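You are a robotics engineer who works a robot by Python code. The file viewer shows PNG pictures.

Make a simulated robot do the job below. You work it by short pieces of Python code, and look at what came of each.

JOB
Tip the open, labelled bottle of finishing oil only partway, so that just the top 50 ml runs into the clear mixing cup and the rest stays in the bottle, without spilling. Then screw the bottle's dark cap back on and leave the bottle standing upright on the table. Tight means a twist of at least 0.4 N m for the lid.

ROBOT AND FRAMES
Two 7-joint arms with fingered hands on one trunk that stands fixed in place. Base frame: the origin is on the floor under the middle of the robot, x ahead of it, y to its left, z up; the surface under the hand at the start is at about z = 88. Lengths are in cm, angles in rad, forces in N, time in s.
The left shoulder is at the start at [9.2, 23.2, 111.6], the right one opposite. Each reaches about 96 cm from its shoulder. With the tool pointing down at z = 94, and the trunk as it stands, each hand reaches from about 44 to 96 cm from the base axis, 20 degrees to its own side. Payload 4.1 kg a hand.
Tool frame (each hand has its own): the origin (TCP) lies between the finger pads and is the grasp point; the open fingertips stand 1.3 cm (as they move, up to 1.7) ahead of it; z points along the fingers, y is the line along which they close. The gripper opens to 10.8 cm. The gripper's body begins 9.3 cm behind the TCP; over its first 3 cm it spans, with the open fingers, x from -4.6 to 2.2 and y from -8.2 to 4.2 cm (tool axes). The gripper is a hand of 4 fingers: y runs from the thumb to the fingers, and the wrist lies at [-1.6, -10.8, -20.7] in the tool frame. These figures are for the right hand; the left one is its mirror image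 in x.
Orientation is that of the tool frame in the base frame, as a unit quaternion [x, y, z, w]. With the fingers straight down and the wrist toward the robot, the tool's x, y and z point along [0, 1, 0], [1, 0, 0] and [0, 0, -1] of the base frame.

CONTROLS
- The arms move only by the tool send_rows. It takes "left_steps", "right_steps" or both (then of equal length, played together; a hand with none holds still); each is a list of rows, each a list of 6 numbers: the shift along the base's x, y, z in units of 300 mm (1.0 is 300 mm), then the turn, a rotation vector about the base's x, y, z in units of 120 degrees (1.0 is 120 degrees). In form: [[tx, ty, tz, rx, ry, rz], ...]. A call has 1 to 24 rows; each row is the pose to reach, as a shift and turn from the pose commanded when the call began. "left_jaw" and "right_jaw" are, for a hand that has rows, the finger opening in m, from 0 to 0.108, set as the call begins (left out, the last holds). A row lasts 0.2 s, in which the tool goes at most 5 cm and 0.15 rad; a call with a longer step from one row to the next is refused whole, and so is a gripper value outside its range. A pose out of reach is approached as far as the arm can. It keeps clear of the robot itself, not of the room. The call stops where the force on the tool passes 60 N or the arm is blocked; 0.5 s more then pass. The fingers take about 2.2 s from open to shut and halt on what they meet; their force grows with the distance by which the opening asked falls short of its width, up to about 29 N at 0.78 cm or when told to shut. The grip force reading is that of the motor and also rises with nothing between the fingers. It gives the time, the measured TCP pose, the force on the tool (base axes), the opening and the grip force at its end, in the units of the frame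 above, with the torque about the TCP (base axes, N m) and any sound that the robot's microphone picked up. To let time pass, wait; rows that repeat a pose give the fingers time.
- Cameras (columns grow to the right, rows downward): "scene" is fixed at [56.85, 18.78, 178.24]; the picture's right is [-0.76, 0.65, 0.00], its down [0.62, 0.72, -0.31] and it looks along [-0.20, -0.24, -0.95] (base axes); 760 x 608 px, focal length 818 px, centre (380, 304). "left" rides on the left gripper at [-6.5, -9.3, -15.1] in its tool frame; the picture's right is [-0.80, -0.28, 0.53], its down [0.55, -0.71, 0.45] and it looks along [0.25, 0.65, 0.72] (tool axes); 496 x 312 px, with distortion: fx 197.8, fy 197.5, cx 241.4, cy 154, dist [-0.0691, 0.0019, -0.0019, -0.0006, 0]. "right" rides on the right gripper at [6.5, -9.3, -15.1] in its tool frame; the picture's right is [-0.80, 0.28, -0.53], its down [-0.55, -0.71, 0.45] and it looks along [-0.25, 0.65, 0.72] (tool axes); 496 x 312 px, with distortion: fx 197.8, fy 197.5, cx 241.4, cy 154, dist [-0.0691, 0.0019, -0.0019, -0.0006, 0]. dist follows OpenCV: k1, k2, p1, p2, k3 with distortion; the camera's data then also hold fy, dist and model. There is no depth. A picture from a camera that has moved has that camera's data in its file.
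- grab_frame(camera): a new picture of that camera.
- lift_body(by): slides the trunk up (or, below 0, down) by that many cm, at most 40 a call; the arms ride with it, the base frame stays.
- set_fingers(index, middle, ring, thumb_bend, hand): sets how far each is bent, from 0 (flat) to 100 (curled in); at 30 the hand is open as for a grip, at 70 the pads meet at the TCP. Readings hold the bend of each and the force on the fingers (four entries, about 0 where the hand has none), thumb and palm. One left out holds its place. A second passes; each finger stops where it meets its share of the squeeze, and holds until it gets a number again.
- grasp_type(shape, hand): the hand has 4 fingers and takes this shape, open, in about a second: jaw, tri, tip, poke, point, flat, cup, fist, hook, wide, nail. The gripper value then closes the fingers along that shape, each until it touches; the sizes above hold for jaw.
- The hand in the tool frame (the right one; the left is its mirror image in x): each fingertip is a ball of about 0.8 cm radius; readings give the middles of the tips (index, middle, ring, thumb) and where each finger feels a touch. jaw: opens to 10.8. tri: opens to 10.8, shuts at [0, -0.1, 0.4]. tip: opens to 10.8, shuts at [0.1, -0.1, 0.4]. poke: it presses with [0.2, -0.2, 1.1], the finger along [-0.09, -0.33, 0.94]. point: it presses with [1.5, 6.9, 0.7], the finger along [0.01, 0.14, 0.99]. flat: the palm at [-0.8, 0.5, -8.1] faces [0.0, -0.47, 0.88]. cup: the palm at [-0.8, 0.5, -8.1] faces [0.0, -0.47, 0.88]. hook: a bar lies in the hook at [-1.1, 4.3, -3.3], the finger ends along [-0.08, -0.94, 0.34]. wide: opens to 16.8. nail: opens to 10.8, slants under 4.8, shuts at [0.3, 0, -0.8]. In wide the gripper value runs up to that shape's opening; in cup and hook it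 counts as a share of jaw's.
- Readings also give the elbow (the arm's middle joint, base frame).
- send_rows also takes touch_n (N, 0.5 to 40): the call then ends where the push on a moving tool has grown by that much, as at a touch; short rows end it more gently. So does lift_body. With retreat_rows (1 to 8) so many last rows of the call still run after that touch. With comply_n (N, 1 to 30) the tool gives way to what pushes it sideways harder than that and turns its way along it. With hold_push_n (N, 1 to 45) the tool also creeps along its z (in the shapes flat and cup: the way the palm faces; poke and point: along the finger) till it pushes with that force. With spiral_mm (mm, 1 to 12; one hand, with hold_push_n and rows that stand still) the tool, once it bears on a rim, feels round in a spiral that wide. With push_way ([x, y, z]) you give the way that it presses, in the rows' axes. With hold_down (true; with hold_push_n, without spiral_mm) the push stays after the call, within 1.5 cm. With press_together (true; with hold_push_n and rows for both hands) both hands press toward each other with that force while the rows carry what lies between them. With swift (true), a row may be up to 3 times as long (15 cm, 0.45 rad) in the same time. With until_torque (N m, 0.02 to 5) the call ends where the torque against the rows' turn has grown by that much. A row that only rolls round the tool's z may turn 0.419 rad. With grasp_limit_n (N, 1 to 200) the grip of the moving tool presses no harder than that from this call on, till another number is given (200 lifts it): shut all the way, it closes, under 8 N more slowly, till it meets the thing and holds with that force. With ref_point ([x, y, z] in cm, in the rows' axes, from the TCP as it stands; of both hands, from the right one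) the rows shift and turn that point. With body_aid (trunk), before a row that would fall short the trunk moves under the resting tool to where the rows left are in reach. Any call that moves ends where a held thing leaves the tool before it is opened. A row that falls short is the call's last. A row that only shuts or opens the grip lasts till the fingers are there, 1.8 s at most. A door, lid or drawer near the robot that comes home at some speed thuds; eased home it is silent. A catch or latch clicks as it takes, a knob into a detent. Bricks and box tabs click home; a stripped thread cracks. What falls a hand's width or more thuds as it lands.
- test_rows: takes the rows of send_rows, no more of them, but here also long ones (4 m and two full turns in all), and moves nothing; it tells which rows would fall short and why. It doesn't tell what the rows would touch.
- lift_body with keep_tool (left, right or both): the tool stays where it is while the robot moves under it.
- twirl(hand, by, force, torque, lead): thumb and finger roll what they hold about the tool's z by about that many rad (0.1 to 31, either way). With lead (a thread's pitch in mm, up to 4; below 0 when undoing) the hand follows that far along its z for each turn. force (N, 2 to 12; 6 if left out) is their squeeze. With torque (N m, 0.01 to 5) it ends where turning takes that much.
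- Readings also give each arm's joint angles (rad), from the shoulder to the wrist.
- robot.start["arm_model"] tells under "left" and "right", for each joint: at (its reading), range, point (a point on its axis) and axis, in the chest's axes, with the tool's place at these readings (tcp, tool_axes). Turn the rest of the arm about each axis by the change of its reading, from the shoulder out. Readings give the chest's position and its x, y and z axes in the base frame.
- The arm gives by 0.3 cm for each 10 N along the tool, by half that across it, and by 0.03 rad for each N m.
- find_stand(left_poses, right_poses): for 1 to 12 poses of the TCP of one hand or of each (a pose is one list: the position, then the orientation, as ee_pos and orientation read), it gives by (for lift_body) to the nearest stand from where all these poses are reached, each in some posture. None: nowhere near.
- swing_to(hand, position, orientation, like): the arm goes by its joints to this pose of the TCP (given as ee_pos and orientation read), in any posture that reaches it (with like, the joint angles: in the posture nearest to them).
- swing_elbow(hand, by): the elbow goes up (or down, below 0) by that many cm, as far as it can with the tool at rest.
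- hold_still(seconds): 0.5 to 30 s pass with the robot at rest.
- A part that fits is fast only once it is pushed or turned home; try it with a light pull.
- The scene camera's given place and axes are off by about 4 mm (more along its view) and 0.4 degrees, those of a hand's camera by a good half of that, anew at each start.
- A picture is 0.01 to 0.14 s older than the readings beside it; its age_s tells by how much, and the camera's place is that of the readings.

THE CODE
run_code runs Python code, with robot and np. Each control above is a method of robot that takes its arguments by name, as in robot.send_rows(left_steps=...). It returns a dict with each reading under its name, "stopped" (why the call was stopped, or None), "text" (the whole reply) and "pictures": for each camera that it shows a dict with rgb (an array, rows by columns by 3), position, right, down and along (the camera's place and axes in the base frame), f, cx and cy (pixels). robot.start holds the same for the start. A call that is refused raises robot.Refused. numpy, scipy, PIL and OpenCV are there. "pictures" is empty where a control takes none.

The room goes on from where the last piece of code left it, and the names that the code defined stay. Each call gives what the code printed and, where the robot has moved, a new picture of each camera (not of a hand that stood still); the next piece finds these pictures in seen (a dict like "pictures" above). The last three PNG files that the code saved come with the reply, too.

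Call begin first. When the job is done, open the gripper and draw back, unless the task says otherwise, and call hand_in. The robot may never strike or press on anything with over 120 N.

Request:
begin()

```text
The code runs in /workdir/runs/start0.
clock: 0.0
left_ee_pos: [42.82, 23.5, 124.1]
left_orientation: [0.707, 0.708, 0.0, 0.0]
left_wrist_force: [-0.5, 0.6, 0.0]
left_ft_torque: [-0.04, -0.03, 0.0]
left_opening: 10.77
left_gripper_force: 0.0
left_shape: jaw
left_bend: [30.0, 30.0, 30.0, 30.0]
left_finger forces: [0.1, 0.1, 0.0, 0.0, 0.1, 0.0]
left_fingertips: [[-0.91, 6.08, 0.36], [1.02, 6.19, 0.43], [2.87, 6.16, -0.03], [0.7, -6.11, 0.16]]
left_joint angles: [1.681, 1.323, -0.522, 1.941, -1.468, 2.012, -2.121]
left_elbow: [30.08, 52.17, 125.72]
right_ee_pos: [48.32, -6.67, 116.37]
right_orientation: [0.707, 0.707, 0.0, -0.001]
right_wrist_force: [0.6, -0.6, 0.5]
right_ft_torque: [0.01, -0.03, -0.01]
right_opening: 10.77
right_gripper_force: 0.1
right_shape: jaw
right_bend: [30.0, 30.0, 30.0, 30.0]
right_finger forces: [0.1, 0.1, 0.0, 0.1, 0.0, 0.0]
right_fingertips: [[0.88, 6.07, 0.38], [-0.95, 6.32, 0.42], [-2.76, 6.26, -0.04], [-0.7, -6.01, 0.21]]
right_joint angles: [1.861, 0.962, -0.934, 1.934, -1.63, 1.819, -1.784]
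right_elbow: [38.95, -40.32, 128.82]
trunk travel left (down, up): [-60.0, 34.0]
chest position: [0.51, 0.07, 109.34]
chest axes: [[1.0, 0.0004, -0.0036], [-0.0004, 1.0, -0.0007], [0.0036, 0.0007, 1.0]]
at 0 s; pictures: scene, right, left
```

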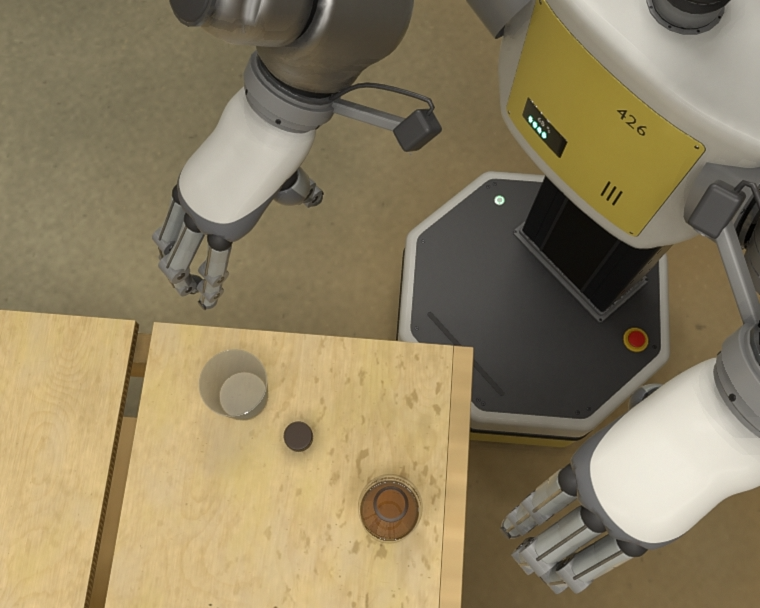

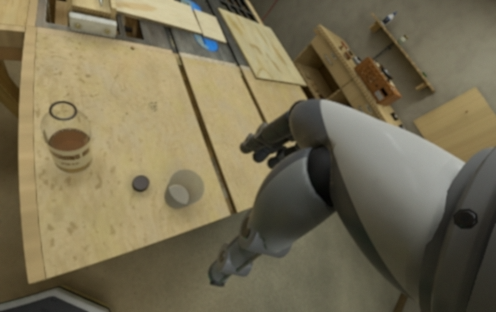

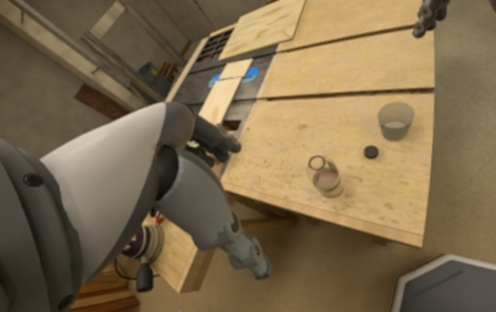

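```python
import numpy as np, cv2
from PIL import Image
print(robot.start.keys())
for k,v in robot.start['pictures'].items():
    print(k,{a:(b if a!='rgb' else b.shape) for a,b in v.items()})
print(robot.start['arm_model'])
def crop(p,box,s,name):
    im=Image.fromarray(p['rgb'] if isinstance(p,dict) else p).crop(box)
    im=im.resize((int(im.width*s),int(im.height*s)),Image.BICUBIC); im.save(name)
P=robot.start['pictures']
crop(P['scene'],(180,330,480,570),4,'a.png')
crop(P['right'],(20,80,230,230),5,'b.png')
crop(P['left'],(280,80,450,220),6,'c.png')
```

```text
dict_keys(['stopped', 'text', 'clock', 'left_ee_pos', 'left_orientation', 'left_wrist_force', 'left_ft_torque', 'left_opening', 'left_gripper_force', 'left_shape', 'left_bend', 'left_finger forces', 'left_fingertips', 'left_joint angles', 'left_elbow', 'right_ee_pos', 'right_orientation', 'right_wrist_force', 'right_ft_torque', 'right_opening', 'right_gripper_force', 'right_shape', 'right_bend', 'right_finger forces', 'right_fingertips', 'right_joint angles', 'right_elbow', 'trunk travel left (down, up)', 'chest position', 'chest axes', 'pictures', 'arm_model'])
scene {'position': array([ 56.85,  18.78, 178.24]), 'right': array([-0.7612,  0.6485,  0.    ]), 'down': array([ 0.6167,  0.7238, -0.3095]), 'along': array([-0.2007, -0.2356, -0.9509]), 'f': 817.6, 'cx': 380.0, 'cy': 304.0, 'age_s': 0.109, 'rgb': (608, 760, 3)}
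right {'position': array([ 38.96,  -0.25, 131.33]), 'right': array([ 0.283 , -0.7973,  0.5331]), 'down': array([-0.7063, -0.5493, -0.4465]), 'along': array([ 0.6489, -0.2501, -0.7187]), 'f': 197.8, 'cx': 241.4, 'cy': 154.0, 'fy': 197.5, 'dist': array([-0.0691,  0.0019, -0.0019, -0.0006,  0.    ]), 'model': 'radial', 'age_s': 0.029, 'rgb': (312, 496, 3)}
left {'position': array([ 33.41,  17.24, 139.48]), 'right': array([-0.2829, -0.7985, -0.5315]), 'down': array([-0.7071,  0.548 , -0.4469]), 'along': array([ 0.6481,  0.2494, -0.7196]), 'f': 197.8, 'cx': 241.4, 'cy': 154.0, 'fy': 197.5, 'dist': array([-0.0691,  0.0019, -0.0019, -0.0006,  0.    ]), 'model': 'radial', 'age_s': 0.027, 'rgb': (312, 496, 3)}
{'left': {'at': [1.68128, 1.32366, -0.52203, 1.94028, -1.46782, 2.01306, -2.12145], 'range': [[-1.15192, 2.96706], [-0.40143, 2.56563], [-2.56563, 2.56563], [0.03491, 2.51327], [-2.86234, 2.86234], [-2.00713, 2.00713], [-3.00197, 3.00197]], 'point': [[6.61, 16.49, 0.07], [8.76, 23.13, 2.38], [14.69, 32.31, 5.94], [29.54, 52.08, 16.74], [32.66, 45.7, 25.17], [30.87, 25.0, 35.87], [34.21, 25.0, 31.5]], 'axis': [[0.0011, -0.9551, -0.2962], [-0.1136, -0.2944, 0.9489], [-0.516, -0.7987, -0.3096], [0.7926, -0.3082, -0.5262], [-0.1166, 0.7704, -0.6268], [0.6768, 0.5235, 0.5175], [-0.607, -0.0008, 0.7947]], 'slides': [False, False, False, False, False, False, False], 'tcp': [41.83, 23.39, 15.24], 'tool_axes': [[-0.0007, 1.0, 0.0004], [1.0, 0.0007, 0.0066], [0.0066, 0.0004, -1.0]]}, 'right': {'at': [1.85982, 0.96168, -0.9334, 1.93417, -1.62979, 1.81846, -1.7832], 'range': [[-1.15192, 2.96706], [-0.40143, 2.56563], [-2.56563, 2.56563], [0.03491, 2.51327], [-2.86234, 2.86234], [-2.00713, 2.00713], [-3.00197, 3.00197]], 'point': [[6.61, -16.64, 0.04], [8.68, -23.18, 2.71], [17.35, -29.16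, 7.29], [38.54, -40.55, 19.54], [41.25, -31.16, 24.64], [36.5, -8.52, 27.96], [39.83, -8.51, 23.59]], 'axis': [[-0.0011, -0.9556, 0.2948], [0.2882, -0.2826, -0.9149], [0.7548, -0.5209, 0.3987], [-0.5823, -0.2523, 0.7728], [0.014, 0.9474, 0.3198], [-0.7771, 0.2116, -0.5928], [0.6066, 0.0007, -0.795]], 'slides': [False, False, False, False, False, False, False], 'tcp': [47.44, -6.88, 7.33], 'tool_axes': [[0.0002, 1.0, 0.001], [1.0, -0.0002, 0.006], [0.006, 0.001, -1.0]]}}
at 0 s; pictures: a.png, b.png, c.png
```

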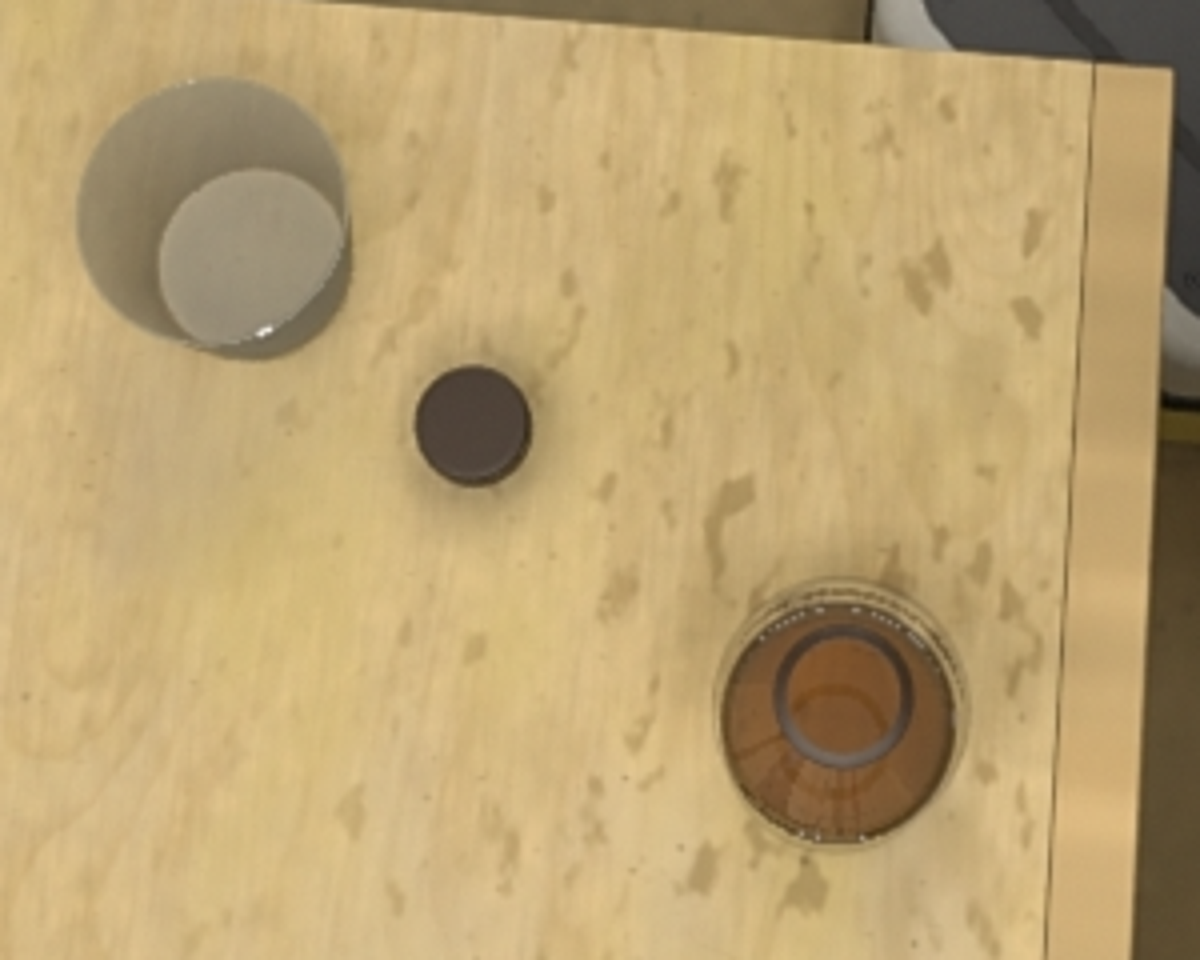

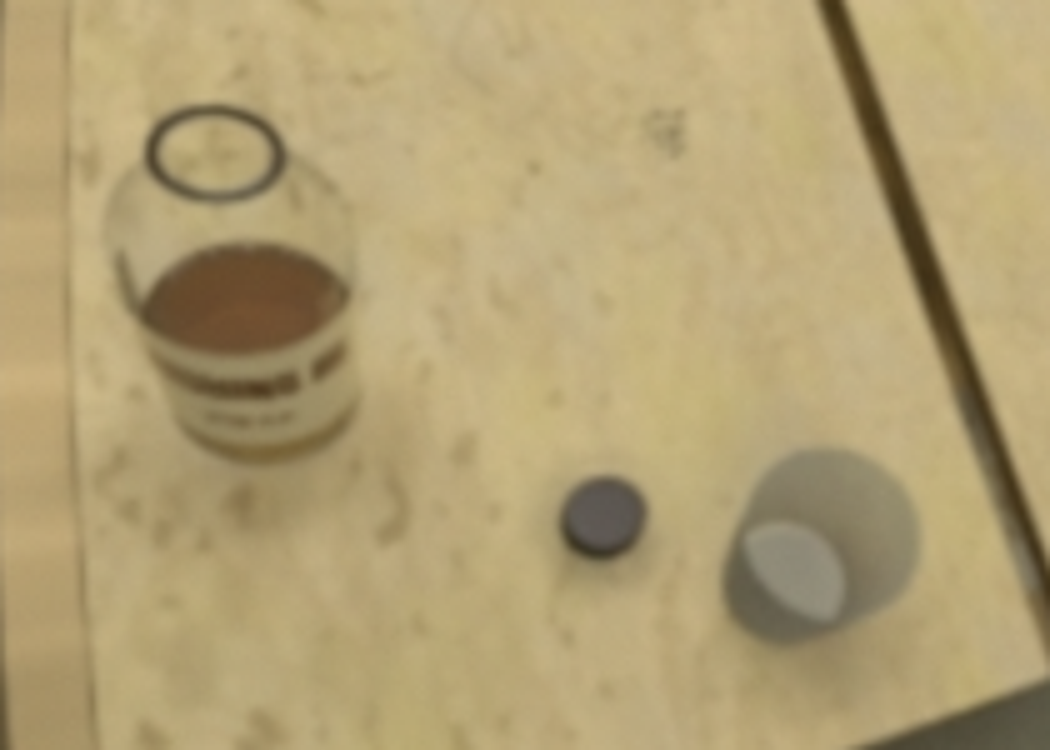

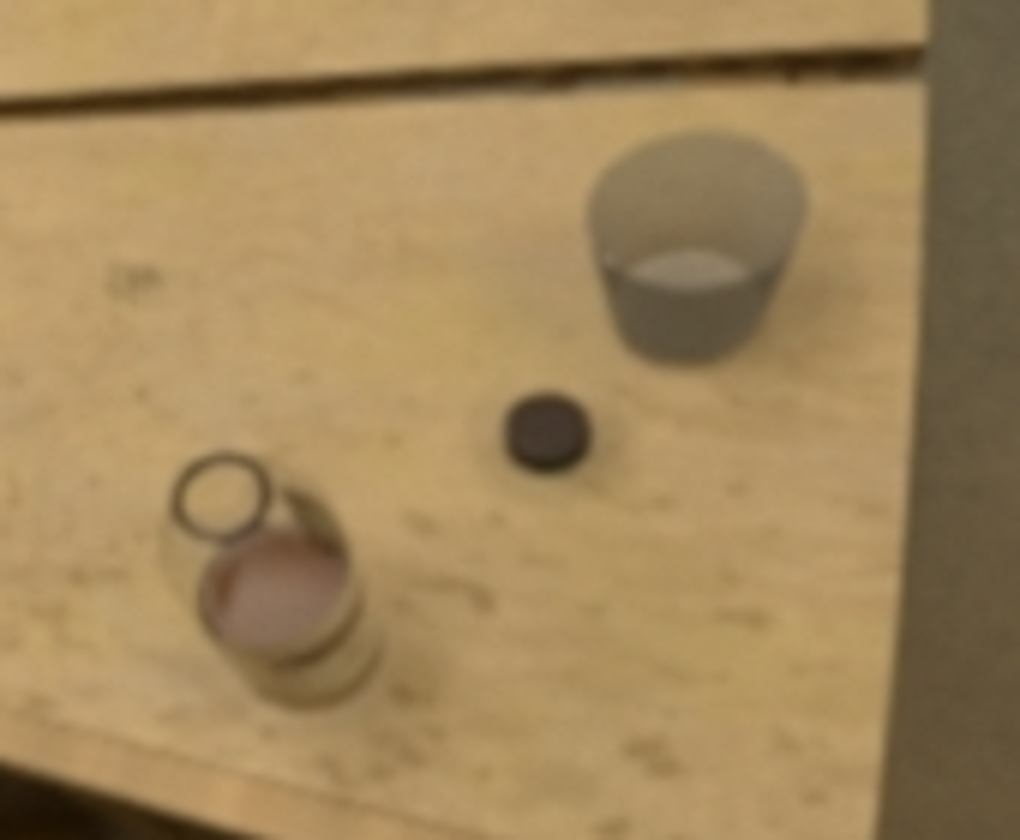

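```python
from scipy.spatial.transform import Rotation as R
from scipy.optimize import least_squares
np.set_printoptions(precision=3,suppress=True)
def Kd(p):
    K=np.array([[p['f'],0,p['cx']],[0,p.get('fy',p['f']),p['cy']],[0,0,1.]])
    return K,np.array(p.get('dist',np.zeros(5)),float)
def Rc(p):
    M=np.array([p['right'],p['down'],p['along']],float); u,s,vt=np.linalg.svd(M); return u@vt
def ray(p,u,v):
    K,d=Kd(p); x=cv2.undistortPointsIter(np.array([[[u,v]]],float),K,d,None,None,(3,50,1e-9)).ravel()
    r=Rc(p).T@np.array([x[0],x[1],1.]); return np.array(p['position'],float),r/np.linalg.norm(r)
def proj(p,X):
    K,d=Kd(p); X=np.atleast_2d(X).astype(float); Xc=(X-p['position'])@Rc(p).T
    return cv2.projectPoints(Xc,np.zeros(3),np.zeros(3),K,d)[0].reshape(-1,2)
def onz(p,u,v,z):
    o,r=ray(p,u,v); return o+r*(z-o[2])/r[2]
def tri(obs):
    A=np.zeros((3,3));b=np.zeros(3);rs=[]
    for p,u,v in obs:
        o,r=ray(p,u,v); M=np.eye(3)-np.outer(r,r);A+=M;b+=M@o;rs.append((o,M))
    X=np.linalg.solve(A,b); return X,[round(float(np.linalg.norm(M@(X-o))),2) for o,M in rs]
S=lambda x,y:(P['scene'],180+x/4-.5,330+y/4-.5)
Rr=lambda x,y:(P['right'],20+x/5-.5,80+y/5-.5)
L=lambda x,y:(P['left'],280+x/6-.5,80+y/6-.5)
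print('mouth',tri([S(843,697),Rr(216,153),L(222,497)]))
print('cap top',tri([S(472,423),Rr(605,513),L(547,428)]))
print('cup rim',tri([S(212,212),Rr(833,535),L(697,210)]))
print('cup base',tri([S(256,265),Rr(785,582),L(688,308)]))
print('liquid',tri([S(838,722),Rr(246,298),L(276,595)]))
for q in [(1170,70),(1135,950),(320,0)]:
    print(onz(*S(*q),88))
print(tri([S(1170,70),(P['right'],28,283),(P['left'],422,247)]))
```

```text
mouth (array([ 52.454,  15.563, 103.844]), [0.46, 0.26, 0.44])
cap top (array([54.707,  3.016, 90.107]), [0.51, 0.25, 0.55])
cup rim (array([56.587, -4.787, 95.168]), [0.41, 0.27, 0.47])
cup base (array([56.564, -4.709, 88.593]), [0.4, 0.21, 0.5])
liquid (array([52.408, 15.659, 95.784]), [0.59, 0.14, 0.47])
[33.158  7.159 88.   ]
[49.991 24.215 88.   ]
[ 50.341 -10.212  88.   ]
(array([33.208,  7.757, 88.916]), [0.52, 0.33, 0.42])
at 0 s; pictures: none, as the robot has not moved
```

```python
AM=robot.start['arm_model']
last=dict(robot.start)
def upd(r):
    for k,v in r.items():
        if k!='pictures': last[k]=v
    return r
def pose(h): return np.array(last[h+'_ee_pos'],float),R.from_quat(last[h+'_orientation'])
def fk(h,q,chest=None):
    m=AM[h]; Rm=np.eye(3); t=np.zeros(3); pts=[]
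    for i in range(7):
        p=np.array(m['point'][i]);a=np.array(m['axis'][i]);a=a/np.linalg.norm(a)
        pts.append(Rm@p+t)
        Ri=R.from_rotvec(a*(q[i]-m['at'][i])).as_matrix()
        t=t+Rm@(p-Ri@p); Rm=Rm@Ri
    C=np.array(last['chest axes']).T; c=np.array(last['chest position'] if chest is None else chest,float)
    T=Rm@np.array(m['tool_axes']).T
    return C@(Rm@np.array(m['tcp'])+t)+c, R.from_matrix(C@T), np.array([C@p+c for p in pts])
def ik(h,pos,rot,q0=None,chest=None,w=0.02):
    q0=np.array(last[h+'_joint angles'] if q0 is None else q0,float)
    lo,hi=np.array(AM[h]['range']).T
    def f(q):
        p,r,_=fk(h,q,chest); return np.r_[p-pos,30*(r*rot.inv()).as_rotvec(),w*(q-q0)]
    s=least_squares(f,np.clip(q0,lo+1e-3,hi-1e-3),bounds=(lo,hi))
    return s.x,np.linalg.norm(s.fun[:6])
for h in ('left','right'):
    p,r,pts=fk(h,last[h+'_joint angles']); print(p,r.as_quat(),pts)
def axes(x=None,y=None,z=None):
    n=lambda v:np.array(v,float)/np.linalg.norm(v)
    z=n(z)
    if x is not None: x=n(np.array(x,float)-z*np.dot(x,z)); y=np.cross(z,x)
    else: y=n(np.array(y,float)-z*np.dot(y,z)); x=np.cross(y,z)
    return R.from_matrix(np.array([x,y,z]).T)
def sideL(deg):
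    a=np.radians(deg); return axes(x=[0,0,-1],z=[np.cos(a),np.sin(a),0])
B=np.array([52.4,15.6]); CUP=np.array([56.6,-4.7]); CAP=np.array([54.7,3.0])
for dz in (0,10,20):
  ch=np.array(last['chest position'])+[0,0,dz]
  for hd in (-37,-55,-70,-85):
    q,e=ik('left',np.r_[B,96],sideL(hd),chest=ch); _,_,pts=fk('left',q,ch)
    print(dz,hd,q,round(e,2),'elbow',pts[3],'wrist',pts[5])
```

```text
[ 42.396  23.443 124.393] [0.707 0.707 0.001 0.001] [[  7.114  16.563 109.375]
 [  9.269  23.205 111.672]
 [ 15.215  32.387 115.202]
 [ 30.112  52.161 125.929]
 [ 33.261  45.78  134.348]
 [ 31.501  25.082 145.055]
 [ 34.827  25.075 140.675]]
[ 47.983  -6.806 116.537] [0.707 0.707 0.001 0.001] [[  7.127 -16.567 109.368]
 [  9.208 -23.104 112.037]
 [ 17.892 -29.077 116.6  ]
 [ 39.117 -40.45  128.805]
 [ 41.841 -31.054 133.889]
 [ 37.099  -8.411 137.199]
 [ 40.417  -8.408 132.82 ]]
0 -37 [-0.155 -0.202  0.129  2.511 -2.862  0.821 -1.943] 0.0 elbow [ 4.648 16.634 71.736] wrist [29.354 19.416 94.374]
0 -55 [-0.063  0.198  0.168  2.384 -2.447  0.808 -1.861] 0.0 elbow [ 7.674 32.009 71.83 ] wrist [31.661 26.351 94.374]
0 -70 [-0.008  0.388  0.138  2.206 -1.997  0.741 -2.093] 0.0 elbow [ 9.914 38.832 74.083] wrist [35.15  31.351 94.374]
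0 -85 [ 0.582  1.413 -0.928  2.068 -1.981 -0.283 -1.429] 0.0 elbow [ 20.421  59.99  105.216] wrist [39.817 35.281 94.374]
10 -37 [-0.339 -0.192  0.06   2.238 -2.591  0.42  -2.232] 0.0 elbow [-1.884 16.498 82.709] wrist [29.354 19.415 94.374]
10 -55 [-0.226  0.212  0.016  2.139 -2.217  0.434 -2.216] 0.0 elbow [ 1.145 31.935 82.261] wrist [31.661 26.35  94.374]
10 -70 [-0.016  0.868 -0.404  2.009 -1.835 -0.012 -2.108] 0.0 elbow [ 9.441 52.347 93.646] wrist [35.15  31.351 94.374]
10 -85 [ 0.522  1.273 -1.048  1.908 -2.139 -0.413 -1.436] 0.0 elbow [ 21.411  58.467 109.572] wrist [39.817 35.281 94.374]
20 -37 [-0.36   0.01  -0.119  1.908 -2.19  -0.012 -2.535] 0.0 elbow [-3.629 23.503 92.409] wrist [29.354 19.414 94.375]
20 -55 [-0.19   0.528 -0.351  1.859 -2.02  -0.113 -2.269] 0.0 elbow [ 2.492 42.216 95.903] wrist [31.661 26.349 94.374]
20 -70 [ 0.12   0.953 -0.753  1.785 -2.073 -0.357 -1.83 ] 0.0 elbow [ 13.451  53.736 105.95 ] wrist [35.151 31.352 94.374]
20 -85 [ 0.489  1.119 -1.155  1.681 -2.279 -0.56  -1.407] 0.0 elbow [ 22.52   55.881 114.051] wrist [39.817 35.281 94.374]
at 0 s; pictures: none, as the robot has not moved
```

```python
def mkrows(p0,r0,poses):
    return [list(np.r_[(np.array(p)-p0)/30,(r*r0.inv()).as_rotvec()/np.radians(120)]) for p,r in poses]
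def line(p0,r0,p1,r1,sp=3.0,sa=0.11,n=None,ease=False):
    rv=(r1*r0.inv()).as_rotvec(); d=np.array(p1)-p0
    if n is None: n=max(1,int(np.ceil(max(np.linalg.norm(d)/sp,np.linalg.norm(rv)/sa)*(1.57 if ease else 1))))
    s=np.arange(1,n+1)/n
    if ease: s=(1-np.cos(np.pi*s))/2
    return [(p0+d*t,R.from_rotvec(rv*t)*r0) for t in s]
def play(h,poses,jaw=None,base=None,**kw):
    p0,r0=pose(h) if base is None else base
    for i in range(0,len(poses),24):
        ch=poses[i:i+24]; a={h+'_steps':mkrows(p0,r0,ch)}
        if jaw is not None: a[h+'_jaw']=jaw
        r=upd(robot.send_rows(**a,**kw))
        if r['stopped']: print('STOPPED',r['stopped']); return r
        p0,r0=ch[-1]
    return r
def goto(h,p1,r1=None,sp=3.0,sa=0.11,n=None,ease=False,**kw):
    p0,r0=pose(h); r1=r0 if r1 is None else r1
    return play(h,line(p0,r0,np.array(p1,float),r1,sp,sa,n,ease),**kw)
def st(h):
    print(h,{k[len(h)+1:]:v for k,v in last.items() if k.startswith(h+'_')},'t',last['clock'])
def test(h,poses):
    p0,r0=pose(h); print(robot.test_rows(**{h+'_steps':mkrows(p0,r0,poses)})['text'])
r=upd(robot.lift_body(by=10)); print(r['text'])
HD=-60
zd=np.array([np.cos(np.radians(HD)),np.sin(np.radians(HD)),0])
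pre=np.r_[B,104]-zd*14
test('left',line(*pose('left'),pre,sideL(HD),n=20)+[(np.r_[B,96]-zd*14,sideL(HD)),(np.r_[B,96],sideL(HD))])
```

```text
clock: 1.8
left_ee_pos: [42.65, 23.68, 134.1]
left_orientation: [0.707, 0.708, -0.001, 0.0]
left_wrist_force: [0.0, 0.2, 0.6]
left_ft_torque: [-0.03, -0.03, 0.01]
left_opening: 10.77
left_gripper_force: 0.1
left_shape: jaw
left_bend: [30.0, 30.0, 30.0, 30.0]
left_finger forces: [0.0, 0.0, 0.0, 0.0, 0.1, 0.1]
left_fingertips: [[-0.91, 6.08, 0.36], [1.02, 6.19, 0.43], [2.87, 6.16, -0.03], [0.7, -6.11, 0.16]]
left_joint angles: [1.682, 1.325, -0.524, 1.939, -1.466, 2.012, -2.122]
left_elbow: [30.13, 52.27, 135.8]
right_ee_pos: [48.35, -6.78, 126.25]
right_orientation: [0.707, 0.707, -0.001, -0.001]
right_wrist_force: [0.2, 0.0, -0.5]
right_ft_torque: [0.0, -0.02, -0.01]
right_opening: 10.77
right_gripper_force: 0.0
right_shape: jaw
right_bend: [30.0, 30.0, 30.0, 30.0]
right_finger forces: [0.0, 0.0, 0.0, 0.0, 0.0, 0.1]
right_fingertips: [[0.88, 6.07, 0.38], [-0.95, 6.32, 0.42], [-2.76, 6.26, -0.04], [-0.7, -6.01, 0.21]]
right_joint angles: [1.861, 0.96, -0.932, 1.93, -1.628, 1.82, -1.785]
right_elbow: [38.84, -40.38, 138.73]
trunk travel left (down, up): [-70.0, 24.0]
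chest position: [0.42, 0.08, 119.19]
chest axes: [[1.0, 0.0, -0.0039], [0.0, 1.0, -0.0008], [0.0039, 0.0008, 1.0]]
left hand would fall short: row 17, 18, 19, 20, 21, 22 (row 17: joint 3, 4 at its end (1 is at the shoulder); short by 1.0 cm and 0.052 rad; another posture of the arm reaches the last pose; with body_aid the robot looks for a place from which the rows are in reach)
left fingertips at the last pose, as now bent (base frame): [[57.8, 18.1, 97.1], [57.9, 18.2, 95.2], [57.7, 18.5, 93.4], [47.2, 12.2, 95.5]]
at 2 s; pictures: scene, right, left
```

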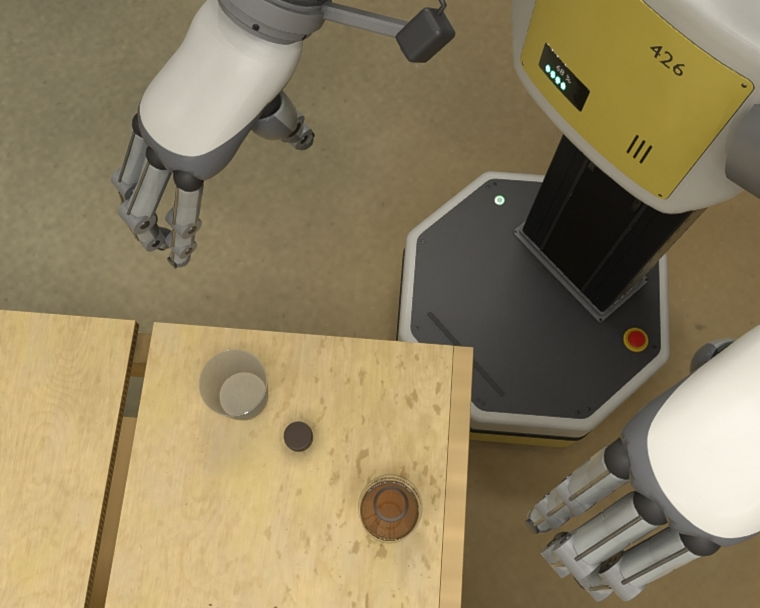

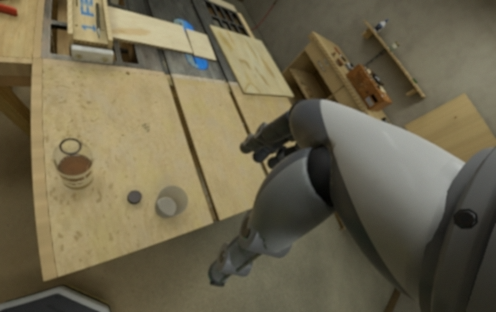

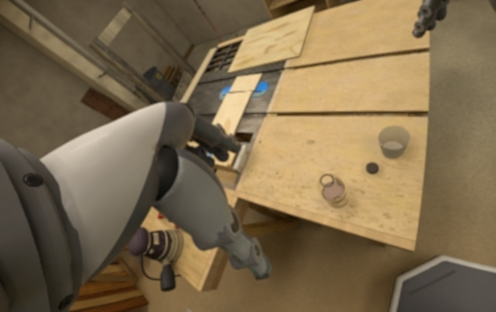

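```python
P1=seen
def hv(deg): a=np.radians(deg); return np.array([np.cos(a),np.sin(a),0])
def tiltR(dhead,th): 
    return R.from_rotvec(np.cross([0,0,1],hv(dhead))*np.radians(th))
for dz in (0,10,18):
  ch=np.array(last['chest position'])+[0,0,dz]
  for HD in (-50,-65,-80):
    print('dz',dz,'HD',HD)
    q=np.array([0.1,0.9,-0.7,1.8,-2.0,-0.3,-1.8])
    seq=[('pre',np.r_[B,100]-hv(HD)*12,sideL(HD)),('grasp',np.r_[B,96],sideL(HD))]
    for th in (30,60,88):
        T=tiltR(-100,th); seq.append((th,np.r_[CUP,100+(88-th)/8]-T.apply([0,0,8]),T*sideL(-50)))
    for nm,p,r in seq:
        q,e=ik('left',p,r,q,ch); _,_,pts=fk('left',q,ch)
        print('  ',nm,q,round(e,2),'el',pts[3].round(0),'wr',pts[5].round(0))
```

```text
dz 0 HD -50
   pre [-0.185  1.291 -0.703  2.334 -1.24  -0.799 -2.624] 0.0 el [  5.  60. 107.] wr [23. 34. 98.]
   grasp [ 0.134  0.929 -0.923  2.165 -1.063 -0.838 -2.964] 0.0 el [14. 53. 95.] wr [31. 24. 94.]
   30 [ 1.424  0.664 -2.1    2.193 -0.454 -1.743 -3.002] 0.0 el [ 45.  36. 118.] wr [ 36.   8. 101.]
   60 [ 1.843  0.487 -2.543  2.278 -0.178 -1.837 -3.002] 0.0 el [ 46.  26. 131.] wr [ 36.  10. 103.]
   88 [ 2.16   0.107 -2.566  2.39   0.439 -1.869 -3.002] 6.31 el [ 41.   9. 137.] wr [ 32.   3. 105.]
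dz 0 HD -65
   pre [-0.227  1.337 -0.354  2.122 -1.792 -0.359 -1.848] 0.0 el [  5.  61. 109.] wr [29. 41. 98.]
   grasp [ 0.13   1.038 -0.788  2.06  -1.289 -0.442 -2.591] 0.0 el [13. 56. 98.] wr [34. 30. 94.]
   30 [ 1.424  0.664 -2.1    2.193 -0.454 -1.743 -3.002] 0.0 el [ 45.  36. 118.] wr [ 36.   8. 101.]
   60 [ 1.843  0.487 -2.543  2.278 -0.178 -1.837 -3.002] 0.0 el [ 46.  26. 131.] wr [ 36.  10. 103.]
   88 [ 2.16   0.107 -2.566  2.39   0.439 -1.869 -3.002] 6.31 el [ 41.   9. 137.] wr [ 32.   3. 105.]
dz 0 HD -80
   pre [ 0.281  1.549 -0.808  1.939 -2.26  -0.545 -1.165] 0.0 el [ 14.  62. 117.] wr [36. 46. 98.]
   grasp [ 0.264  1.167 -0.702  1.967 -2.235 -0.217 -1.437] 0.0 el [ 17.  58. 104.] wr [38. 34. 94.]
   30 [-0.103 -0.401 -0.094  2.189 -2.862  0.669 -2.731] 0.26 el [ 7.  9. 84.] wr [ 36.   9. 101.]
   60 [-0.002 -0.196 -0.062  2.235 -2.862  0.755 -3.002] 2.29 el [10. 16. 82.] wr [ 37.  12. 102.]
   88 [ 0.189  0.201 -0.13   2.288 -2.862  0.914 -3.002] 6.51 el [18. 31. 83.] wr [ 38.  16. 105.]
dz 10 HD -50
   pre [-0.436  0.776 -0.275  2.063 -1.842 -0.269 -2.286] 0.0 el [ -6.  49. 103.] wr [23. 34. 98.]
   grasp [-0.25   0.369 -0.28   1.871 -1.929 -0.076 -2.499] 0.0 el [-0. 37. 94.] wr [31. 25. 94.]
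   30 [-0.185 -0.271 -0.148  1.952 -2.667  0.349 -2.838] 0.0 el [ 4. 13. 92.] wr [ 36.   8. 101.]
   60 [-0.123 -0.126 -0.151  2.041 -2.862  0.44  -3.002] 0.94 el [ 6. 19. 91.] wr [ 36.  11. 103.]
   88 [ 0.043  0.248 -0.222  2.1   -2.862  0.564 -3.002] 7.01 el [12. 33. 92.] wr [ 38.  16. 105.]
dz 10 HD -65
   pre [-0.106  1.234 -0.616  1.919 -2.027 -0.503 -1.727] 0.0 el [  7.  59. 115.] wr [29. 41. 98.]
   grasp [ 0.004  0.841 -0.611  1.814 -2.017 -0.28  -1.996] 0.0 el [ 10.  51. 102.] wr [34. 30. 94.]
   30 [-0.156 -0.188 -0.186  1.992 -2.862  0.367 -2.567] 0.0 el [ 5. 16. 92.] wr [ 36.   8. 101.]
   60 [-0.123 -0.126 -0.151  2.041 -2.862  0.44  -3.002] 0.94 el [ 6. 19. 91.] wr [ 36.  11. 103.]
   88 [ 0.043  0.248 -0.222  2.1   -2.862  0.564 -3.002] 7.01 el [12. 33. 92.] wr [ 38.  16. 105.]
dz 10 HD -80
   pre [ 0.285  1.36  -0.938  1.745 -2.372 -0.643 -1.21 ] 0.0 el [ 15.  60. 120.] wr [36. 46. 98.]
   grasp [ 0.295  1.061 -0.895  1.74  -2.35  -0.417 -1.427] 0.0 el [ 18.  56. 110.] wr [38. 34. 94.]
   30 [-0.156 -0.188 -0.186  1.992 -2.862  0.367 -2.567] 0.0 el [ 5. 16. 92.] wr [ 36.   8. 101.]
   60 [-0.123 -0.126 -0.151  2.041 -2.862  0.44  -3.002] 0.94 el [ 6. 19. 91.] wr [ 36.  11. 103.]
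   88 [ 0.043  0.248 -0.222  2.1   -2.862  0.564 -3.002] 7.01 el [12. 33. 92.] wr [ 38.  16. 105.]
dz 18 HD -50
   pre [-0.318  0.856 -0.516  1.842 -1.988 -0.523 -2.09 ] 0.0 el [ -1.  52. 112.] wr [23. 34. 98.]
   grasp [-0.122  0.563 -0.565  1.635 -2.007 -0.431 -2.236] 0.0 el [  5.  43. 104.] wr [31. 25. 94.]
   30 [-0.16  -0.107 -0.238  1.73  -2.566  0.078 -2.805] 0.0 el [ 4. 19. 99.] wr [ 36.   8. 101.]
   60 [-0.155 -0.078 -0.198  1.843 -2.856  0.201 -3.002] 0.0 el [ 4. 20. 99.] wr [ 36.  10. 103.]
   88 [-0.009  0.266 -0.289  1.899 -2.862  0.298 -3.002] 7.26 el [ 10.  33. 100.] wr [ 38.  16. 105.]
dz 18 HD -65
   pre [-0.031  1.123 -0.763  1.712 -2.178 -0.616 -1.638] 0.0 el [  8.  57. 119.] wr [29. 41. 98.]
   grasp [ 0.08   0.811 -0.776  1.589 -2.189 -0.469 -1.809] 0.0 el [ 12.  50. 110.] wr [34. 30. 94.]
   30 [-0.152 -0.078 -0.239  1.787 -2.862  0.127 -2.479] 0.0 el [ 4. 20. 99.] wr [ 36.   8. 101.]
   60 [-0.154 -0.077 -0.199  1.845 -2.862  0.202 -2.994] 0.0 el [ 4. 20. 99.] wr [ 36.  10. 103.]
   88 [-0.009  0.266 -0.289  1.899 -2.862  0.298 -3.002] 7.26 el [ 10.  33. 100.] wr [ 38.  16. 105.]
dz 18 HD -80
   pre [ 0.292  1.206 -1.02   1.538 -2.458 -0.746 -1.213] 0.0 el [ 17.  58. 123.] wr [36. 46. 98.]
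   grasp [ 0.314  0.944 -0.999  1.51  -2.45  -0.57  -1.384] 0.0 el [ 19.  53. 115.] wr [38. 34. 94.]
   30 [-0.152 -0.078 -0.239  1.787 -2.862  0.127 -2.479] 0.0 el [ 4. 20. 99.] wr [ 36.   8. 101.]
   60 [-0.154 -0.077 -0.199  1.845 -2.862  0.202 -2.994] 0.0 el [ 4. 20. 99.] wr [ 36.  10. 103.]
   88 [-0.009  0.266 -0.289  1.899 -2.862  0.298 -3.002] 7.26 el [ 10.  33. 100.] wr [ 38.  16. 105.]
at 2 s; pictures: none, as the robot has not moved
```

```python
def chain(h,seq,q,ch,show=True):
    out=[];prev=None
    for nm,p,r in seq:
        steps=[(p,r)] if prev is None else line(*prev,p,r,4,0.15)
        for pp,rr in steps: q,e=ik(h,pp,rr,q,ch)
        _,_,pts=fk(h,q,ch); prev=(p,r); out.append(q)
        if show: print('  ',nm,q.round(2),round(e,2),'el',pts[3].round(0),'wr',pts[5].round(0))
    return out
for dz in (0,8,16):
  ch=np.array(last['chest position'])+[0,0,dz]
  for HD,HP in ((-55,-50),(-70,-70)):
    print('dz',dz,'HD',HD)
    q=np.array([-0.1,0.9,-0.5,1.9,1.1,0.4,1.2])
    seq=[('pre',np.r_[B,100]-hv(HD)*12,sideL(HD)),('grasp',np.r_[B,96],sideL(HD)),('lift',np.r_[B,102],sideL(HD))]
    for th in (30,60,88):
        T=tiltR(HP-50,th); seq.append((th,np.r_[CUP,100+(88-th)/6]-T.apply([0,0,8]),T*sideL(HP)))
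    chain('left',seq,q,ch)
```

```text
dz 0 HD -55
   pre [-0.44  0.49 -0.13  2.51  0.25 -0.39  1.75] 0.0 el [-7. 41. 88.] wr [25. 36. 98.]
   grasp [-0.24  0.2  -0.32  2.32  0.05 -0.47  1.65] 0.0 el [ 0. 30. 82.] wr [32. 26. 94.]
   lift [-0.15  0.21 -0.31  2.45  0.03 -0.67  1.7 ] 0.0 el [ 4. 31. 82.] wr [ 32.  26. 100.]
   30 [ 0.08 -0.1  -0.62  2.18 -0.6  -0.84  1.45] 0.0 el [13. 18. 82.] wr [ 36.   8. 104.]
   60 [ 0.19  0.11 -0.69  2.2  -0.63 -0.96  1.18] 0.0 el [17. 26. 82.] wr [ 36.  10. 104.]
   88 [ 0.3   0.25 -0.8   2.19 -0.68 -1.09  0.9 ] 0.0 el [21. 30. 84.] wr [ 36.   9. 105.]
dz 0 HD -70
   pre [-0.34  0.87 -0.09  2.4   0.9  -0.18  1.47] 0.0 el [-2. 53. 95.] wr [31. 43. 98.]
   grasp [-0.16  0.46 -0.28  2.32  0.6  -0.43  1.42] 0.0 el [ 4. 40. 85.] wr [35. 31. 94.]
   lift [-0.09  0.44 -0.22  2.43  0.55 -0.6   1.53] 0.0 el [ 6. 40. 84.] wr [ 35.  31. 100.]
   30 [ 0.22  0.15 -0.53  2.22  0.01 -0.78  1.28] 0.0 el [18. 27. 83.] wr [ 41.  15. 104.]
   60 [ 0.3   0.35 -0.62  2.19 -0.1  -0.74  1.06] 0.0 el [21. 34. 85.] wr [ 42.  16. 104.]
   88 [ 0.38  0.47 -0.74  2.18 -0.26 -0.77  0.84] 0.0 el [24. 38. 88.] wr [ 42.  15. 105.]
dz 8 HD -55
   pre [-0.49  0.39 -0.13  2.38  0.59 -0.26  1.31] 0.0 el [-9. 37. 95.] wr [25. 36. 98.]
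   grasp [-0.31  0.1  -0.26  2.19  0.42 -0.32  1.21] 0.0 el [-2. 27. 90.] wr [32. 26. 94.]
   lift [-0.27  0.05 -0.22  2.33  0.34 -0.51  1.27] 0.0 el [-1. 25. 90.] wr [ 32.  26. 100.]
   30 [-0.18 -0.39 -0.47  2.07 -0.33 -0.5   0.92] 0.0 el [ 4.  8. 92.] wr [ 36.   8. 104.]
   60 [-0.11 -0.22 -0.5   2.07 -0.51 -0.55  0.73] 0.0 el [ 6. 14. 90.] wr [ 36.  10. 104.]
   88 [-0.06 -0.11 -0.57  2.04 -0.7  -0.61  0.53] 0.0 el [ 8. 18. 89.] wr [ 36.   9. 105.]
dz 8 HD -70
   pre [-0.32  0.94 -0.29  2.25  1.06  0.06  1.24] 0.0 el [ -1.  54. 105.] wr [31. 43. 98.]
   grasp [-0.19  0.48 -0.34  2.16  0.81 -0.23  1.16] 0.0 el [ 2. 41. 93.] wr [35. 31. 94.]
   lift [-0.18  0.41 -0.25  2.29  0.71 -0.43  1.27] 0.0 el [ 3. 39. 92.] wr [ 35.  31. 100.]
   30 [ 0.07  0.05 -0.48  2.1   0.14 -0.59  1.  ] 0.0 el [12. 24. 89.] wr [ 41.  15. 104.]
   60 [ 0.13  0.21 -0.55  2.06 -0.02 -0.54  0.79] 0.0 el [15. 30. 90.] wr [ 42.  16. 104.]
   88 [ 0.17  0.29 -0.64  2.04 -0.24 -0.54  0.58] 0.0 el [17. 33. 91.] wr [ 42.  15. 105.]
dz 16 HD -55
   pre [-0.26  1.03 -0.61  2.25  1.78  0.55  0.44] 0.0 el [  1.  56. 114.] wr [25. 36. 98.]
   grasp [-0.01  0.78 -0.76  2.07  1.96  0.56  0.17] 0.0 el [  9.  49. 106.] wr [32. 26. 94.]
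   lift [ 0.06  0.89 -0.75  2.22  2.21  0.66  0.02] 0.0 el [ 11.  52. 110.] wr [ 32.  26. 100.]
   30 [ 0.41  0.55 -0.99  2.13  2.39  1.07 -0.8 ] 0.0 el [ 25.  41. 105.] wr [ 36.   8. 104.]
   60 [ 0.53  0.64 -1.11  2.14  2.43  1.18 -1.21] 0.0 el [ 28.  43. 109.] wr [ 36.  10. 104.]
   88 [ 0.64  0.65 -1.22  2.15  2.45  1.32 -1.63] 0.0 el [ 31.  42. 111.] wr [ 36.   9. 105.]
dz 16 HD -70
   pre [-0.2   1.02 -0.6   2.04  1.04  0.36  1.22] 0.0 el [  3.  56. 114.] wr [31. 43. 98.]
   grasp [-0.13  0.61 -0.55  1.96  1.    0.08  1.01] 0.0 el [  5.  45. 103.] wr [35. 31. 94.]
   lift [-0.19  0.5  -0.36  2.11  0.89 -0.18  1.08] 0.0 el [  2.  41. 101.] wr [ 35.  31. 100.]
   30 [-0.01  0.03 -0.46  1.95  0.29 -0.4   0.79] 0.0 el [ 9. 24. 97.] wr [ 41.  15. 104.]
   60 [ 0.04  0.14 -0.51  1.91  0.09 -0.34  0.57] 0.0 el [11. 28. 97.] wr [ 42.  16. 104.]
   88 [ 0.05  0.17 -0.57  1.88 -0.15 -0.32  0.35] 0.0 el [12. 29. 97.] wr [ 42.  15. 105.]
at 2 s; pictures: none, as the robot has not moved
```

```python
HD=-62
tp=np.array([50,34,118.])
q,e=ik('left',tp,sideL(HD),[0.1,0.8,-0.15,2.35,0.8,-0.5,1.45]); print(q,e)
q0=np.array(last['left_joint angles'])
for t in np.linspace(0,1,9):
    p,r,pts=fk('left',q0+(q-q0)*t); print(p.round(0),pts[3].round(0),pts[5].round(0))
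r=upd(robot.swing_to(hand='left',position=list(tp),orientation=list(sideL(HD).as_quat()),like=list(q)))
print(r['stopped']); st('left')
```

```text
[-0.249  1.002  0.36   2.513  0.887 -0.512  1.926] 6.533594504054807e-05
[ 42.  24. 134.] [ 30.  52. 136.] [ 31.  25. 155.]
[ 39.  15. 131.] [ 32.  53. 130.] [ 34.  27. 151.]
[ 34.  10. 134.] [ 32.  54. 124.] [ 35.  30. 146.]
[ 34.  10. 139.] [ 30.  55. 118.] [ 37.  33. 142.]
[ 37.  14. 143.] [ 27.  56. 112.] [ 38.  36. 137.]
[ 43.  19. 142.] [ 23.  57. 107.] [ 38.  40. 132.]
[ 48.  25. 137.] [ 17.  58. 103.] [ 37.  43. 126.]
[ 50.  30. 128.] [ 10.  57. 101.] [ 34.  45. 121.]
[ 50.  34. 118.] [  2.  57. 100.] [ 31.  47. 116.]
None
left {'ee_pos': [50.0, 34.11, 118.02], 'orientation': [0.363, 0.607, -0.365, 0.606], 'wrist_force': [-0.5, 0.4, -0.4], 'ft_torque': [-0.02, -0.01, 0.0], 'opening': 10.78, 'gripper_force': 0.0, 'shape': 'jaw', 'bend': [30.0, 30.0, 30.0, 30.0], 'finger forces': [0.1, 0.0, 0.0, 0.0, 0.1, 0.0], 'fingertips': [[-0.91, 6.08, 0.36], [1.02, 6.19, 0.43], [2.87, 6.16, -0.03], [0.7, -6.11, 0.16]], 'joint angles': [-0.894, 1.618, 0.853, 2.412, 2.787, 0.225, 0.459], 'elbow': [0.65, 61.68, 125.59]} t 7.7
at 8 s; pictures: scene, left
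```

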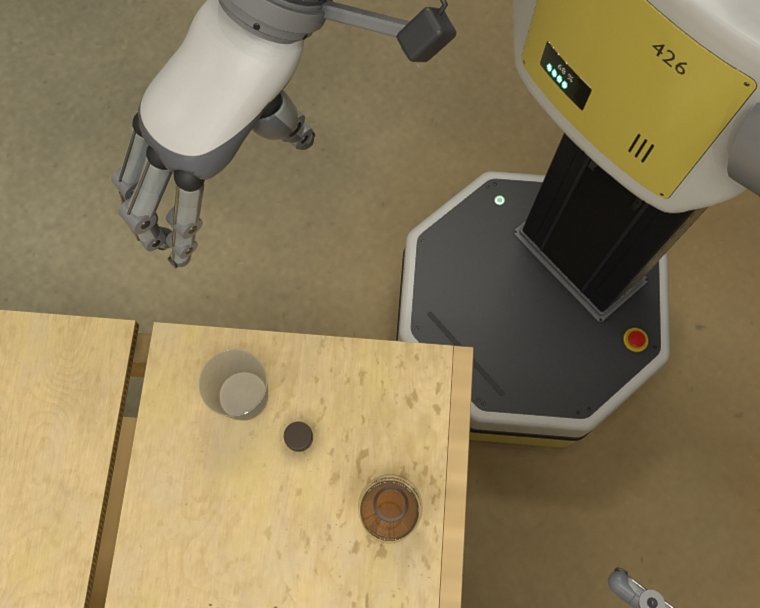

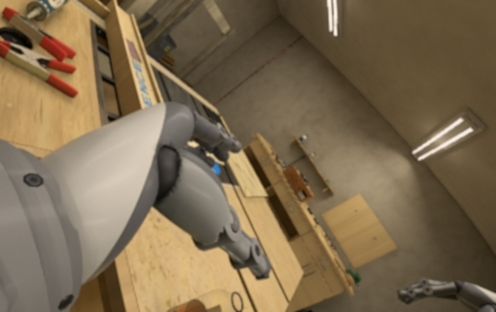

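```python
views=[('scene',P['scene']),('right',P['right']),('left',P['left']),('right',P1['right']),('left',P1['left'])]
HP=-62
def plan():
    seq=[(np.r_[B,106]-hv(HD)*14,sideL(HD)),(np.r_[B,98]-hv(HD)*12,sideL(HD)),(np.r_[B,96],sideL(HD)),(np.r_[B,102],sideL(HD))]
    for th in (30,60,75,88):
        T=tiltR(HP-50,th); seq.append((np.r_[CUP,100+(88-th)/6]-T.apply([0,0,8]),T*sideL(HP)))
    return seq
test('left',plan())
q=np.array(last['left_joint angles'])
chain('left',[('now',*pose('left'))]+[(i,*s) for i,s in enumerate(plan())],q,None);
```

```text
left hand would fall short: row 7, 8 (row 7: joint 5 at its end (1 is at the shoulder); short by 0.8 cm and 0.227 rad; another posture of the arm reaches the last pose; with body_aid the robot looks for a place from which the rows are in reach)
left fingertips at the last pose, as now bent (base frame): [[63.2, 0.3, 104.1], [64.0, 2.0, 104.2], [64.4, 3.8, 104.4], [56.3, 4.5, 94.9]]
   now [-0.87  1.62  0.82  2.4   2.77  0.22  0.47] 0.0 el [  1.  62. 125.] wr [ 31.  47. 116.]
   0 [-0.47  1.32  0.2   2.51  2.85  0.29 -0.03] 0.0 el [ -0.  61. 112.] wr [ 27.  41. 104.]
   1 [-0.36  1.13 -0.06  2.4   2.71  0.22 -0.14] 0.0 el [  0.  58. 104.] wr [27. 39. 96.]
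   2 [ 0.05  0.97 -0.45  2.34  2.79  0.47 -0.37] 0.0 el [11. 55. 97.] wr [33. 29. 94.]
   3 [ 0.2   1.14 -0.51  2.46  2.86  0.65 -0.25] 0.0 el [ 15.  58. 103.] wr [ 33.  29. 100.]
   4 [ 1.01  0.86 -1.19  2.34  2.86  1.2  -0.6 ] 0.0 el [ 38.  46. 109.] wr [ 39.  12. 104.]
   5 [ 1.23  0.92 -1.43  2.34  2.86  1.27 -0.9 ] 0.0 el [ 40.  46. 117.] wr [ 40.  14. 104.]
   6 [ 1.42  0.89 -1.65  2.35  2.86  1.37 -0.99] 0.14 el [ 42.  43. 122.] wr [ 39.  14. 104.]
   7 [ 1.35  0.88 -1.57  2.35  2.86  1.38 -1.28] 0.39 el [ 42.  43. 120.] wr [ 39.  13. 104.]
at 8 s; pictures: scene
```

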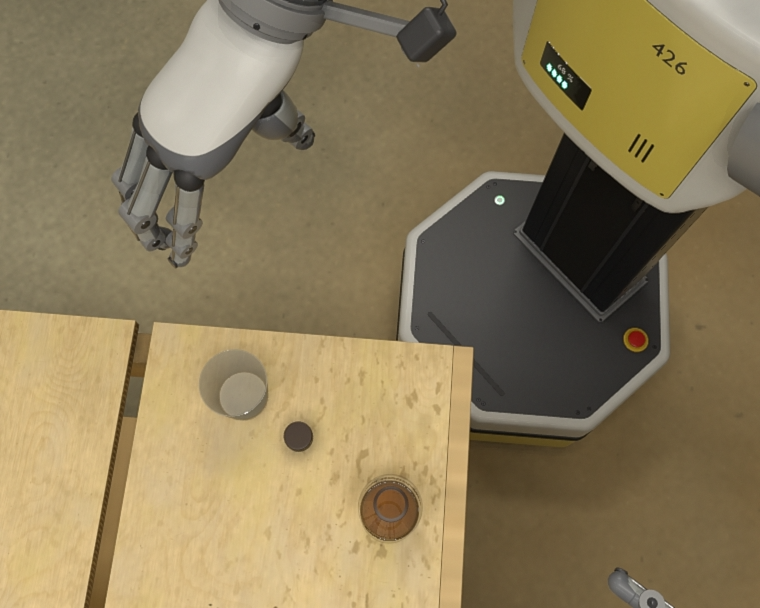

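```python
tp=np.array([61,28,114.])
q,e=ik('left',tp,sideL(HD),[0.2,0.5,-0.15,2.3,0.5,-0.7,1.45],w=0.05); print(q,e)
q0=np.array(last['left_joint angles'])
for t in np.linspace(0,1,6):
    p,r,pts=fk('left',q0+(q-q0)*t); print(p.round(0),pts[3].round(0),pts[5].round(0))
r=upd(robot.swing_to(hand='left',position=list(tp),orientation=list(sideL(HD).as_quat()),like=list(q)))
print(r['stopped']); st('left')
test('left',plan())
```

```text
[ 0.174  0.624  0.1    2.319  0.747 -0.791  1.687] 5.974184092203824e-05
[ 50.  34. 118.] [  1.  62. 125.] [ 30.  47. 117.]
[ 48.  36. 120.] [ -2.  61. 118.] [ 31.  51. 116.]
[ 49.  37. 118.] [ -2.  60. 109.] [ 32.  52. 114.]
[ 51.  36. 115.] [  2.  57. 101.] [ 34.  52. 112.]
[ 56.  33. 113.] [ 9. 53. 94.] [ 38.  48. 111.]
[ 61.  28. 114.] [17. 46. 90.] [ 42.  41. 112.]
None
left {'ee_pos': [60.99, 28.08, 114.15], 'orientation': [0.363, 0.605, -0.365, 0.607], 'wrist_force': [-0.1, 0.2, -0.3], 'ft_torque': [-0.03, 0.03, 0.0], 'opening': 10.78, 'gripper_force': 0.1, 'shape': 'jaw', 'bend': [30.0, 30.0, 30.0, 30.0], 'finger forces': [0.0, 0.0, 0.0, 0.0, 0.1, 0.1], 'fingertips': [[-0.91, 6.08, 0.36], [1.02, 6.19, 0.43], [2.87, 6.16, -0.03], [0.7, -6.11, 0.16]], 'joint angles': [1.353, 1.698, -1.597, 2.356, 2.501, 0.616, 0.721], 'elbow': [18.92, 59.52, 130.02]} t 12.2
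left hand would fall short: row 1, 7, 8 (row 1: joint 4, 5 at its end (1 is at the shoulder); short by 0.7 cm and 0.0 rad; another posture of the arm reaches the last pose; with body_aid the robot looks for a place from which the rows are in reach)
left fingertips at the last pose, as now bent (base frame): [[63.3, 0.3, 104.0], [64.0, 2.1, 104.0], [64.4, 3.9, 104.2], [56.3, 4.5, 94.8]]
at 12 s; pictures: scene, left
```

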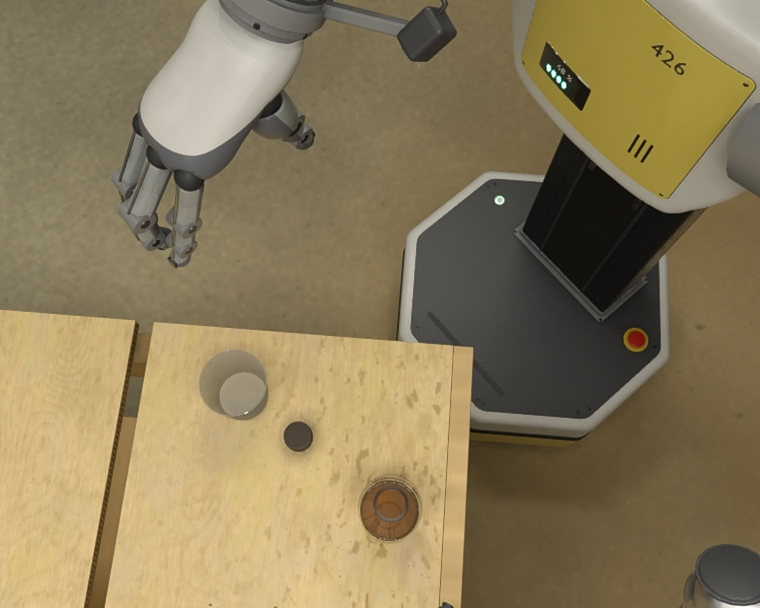

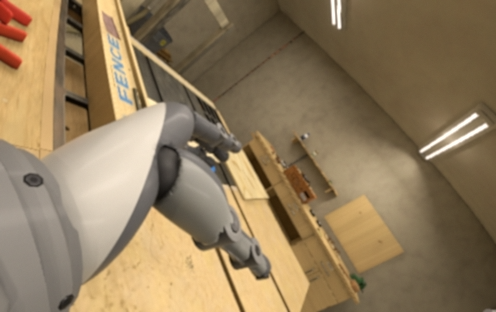

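```python
r=upd(robot.swing_elbow(hand='left',by=-20)); print(r['text'][:300]); st('left')
r=upd(robot.swing_elbow(hand='left',by=-18)); print(r['stopped']); st('left')
test('left',plan())
```

```text
clock: 13.9
left_ee_pos: [61.01, 28.08, 114.1]
left_orientation: [0.363, 0.606, -0.365, 0.607]
left_wrist_force: [-0.7, -0.4, -0.3]
left_ft_torque: [0.01, 0.0, 0.02]
left_opening: 10.78
left_gripper_force: 0.1
left_shape: jaw
left_bend: [30.0, 30.0, 30.0, 30.0]
left_finger forces: [0.0, 0.0, 0.0, 0.
left {'ee_pos': [61.01, 28.08, 114.1], 'orientation': [0.363, 0.606, -0.365, 0.607], 'wrist_force': [-0.7, -0.4, -0.3], 'ft_torque': [0.01, 0.0, 0.02], 'opening': 10.78, 'gripper_force': 0.1, 'shape': 'jaw', 'bend': [30.0, 30.0, 30.0, 30.0], 'finger forces': [0.0, 0.0, 0.0, 0.0, 0.1, 0.1], 'fingertips': [[-0.91, 6.08, 0.36], [1.02, 6.19, 0.43], [2.87, 6.16, -0.03], [0.7, -6.11, 0.16]], 'joint angles': [0.607, 1.648, -0.672, 2.292, 2.836, 0.431, 0.36], 'elbow': [16.05, 61.37, 123.12]} t 13.9
None
left {'ee_pos': [60.96, 28.06, 113.98], 'orientation': [0.363, 0.606, -0.365, 0.607], 'wrist_force': [0.1, -0.1, -1.3], 'ft_torque': [-0.04, -0.01, -0.03], 'opening': 10.78, 'gripper_force': 0.1, 'shape': 'jaw', 'bend': [30.0, 30.0, 30.0, 30.0], 'finger forces': [0.0, 0.0, 0.0, 0.0, 0.0, 0.0], 'fingertips': [[-0.91, 6.08, 0.36], [1.02, 6.19, 0.43], [2.87, 6.16, -0.03], [0.7, -6.11, 0.16]], 'joint angles': [0.606, 1.646, -0.672, 2.292, 2.834, 0.431, 0.361], 'elbow': [16.21, 61.22, 123.3]} t 14.4
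left hand would fall short: row 1, 6, 7, 8 (row 1: joint 4, 5 at its end (1 is at the shoulder); short by 1.2 cm and 0.0 rad; another posture of the arm reaches the last pose; with body_aid the robot looks for a place from which the rows are in reach)
left fingertips at the last pose, as now bent (base frame): [[63.3, 0.4, 104.2], [64.1, 2.1, 104.2], [64.4, 3.9, 104.4], [56.3, 4.6, 94.9]]
at 14 s; pictures: scene
```

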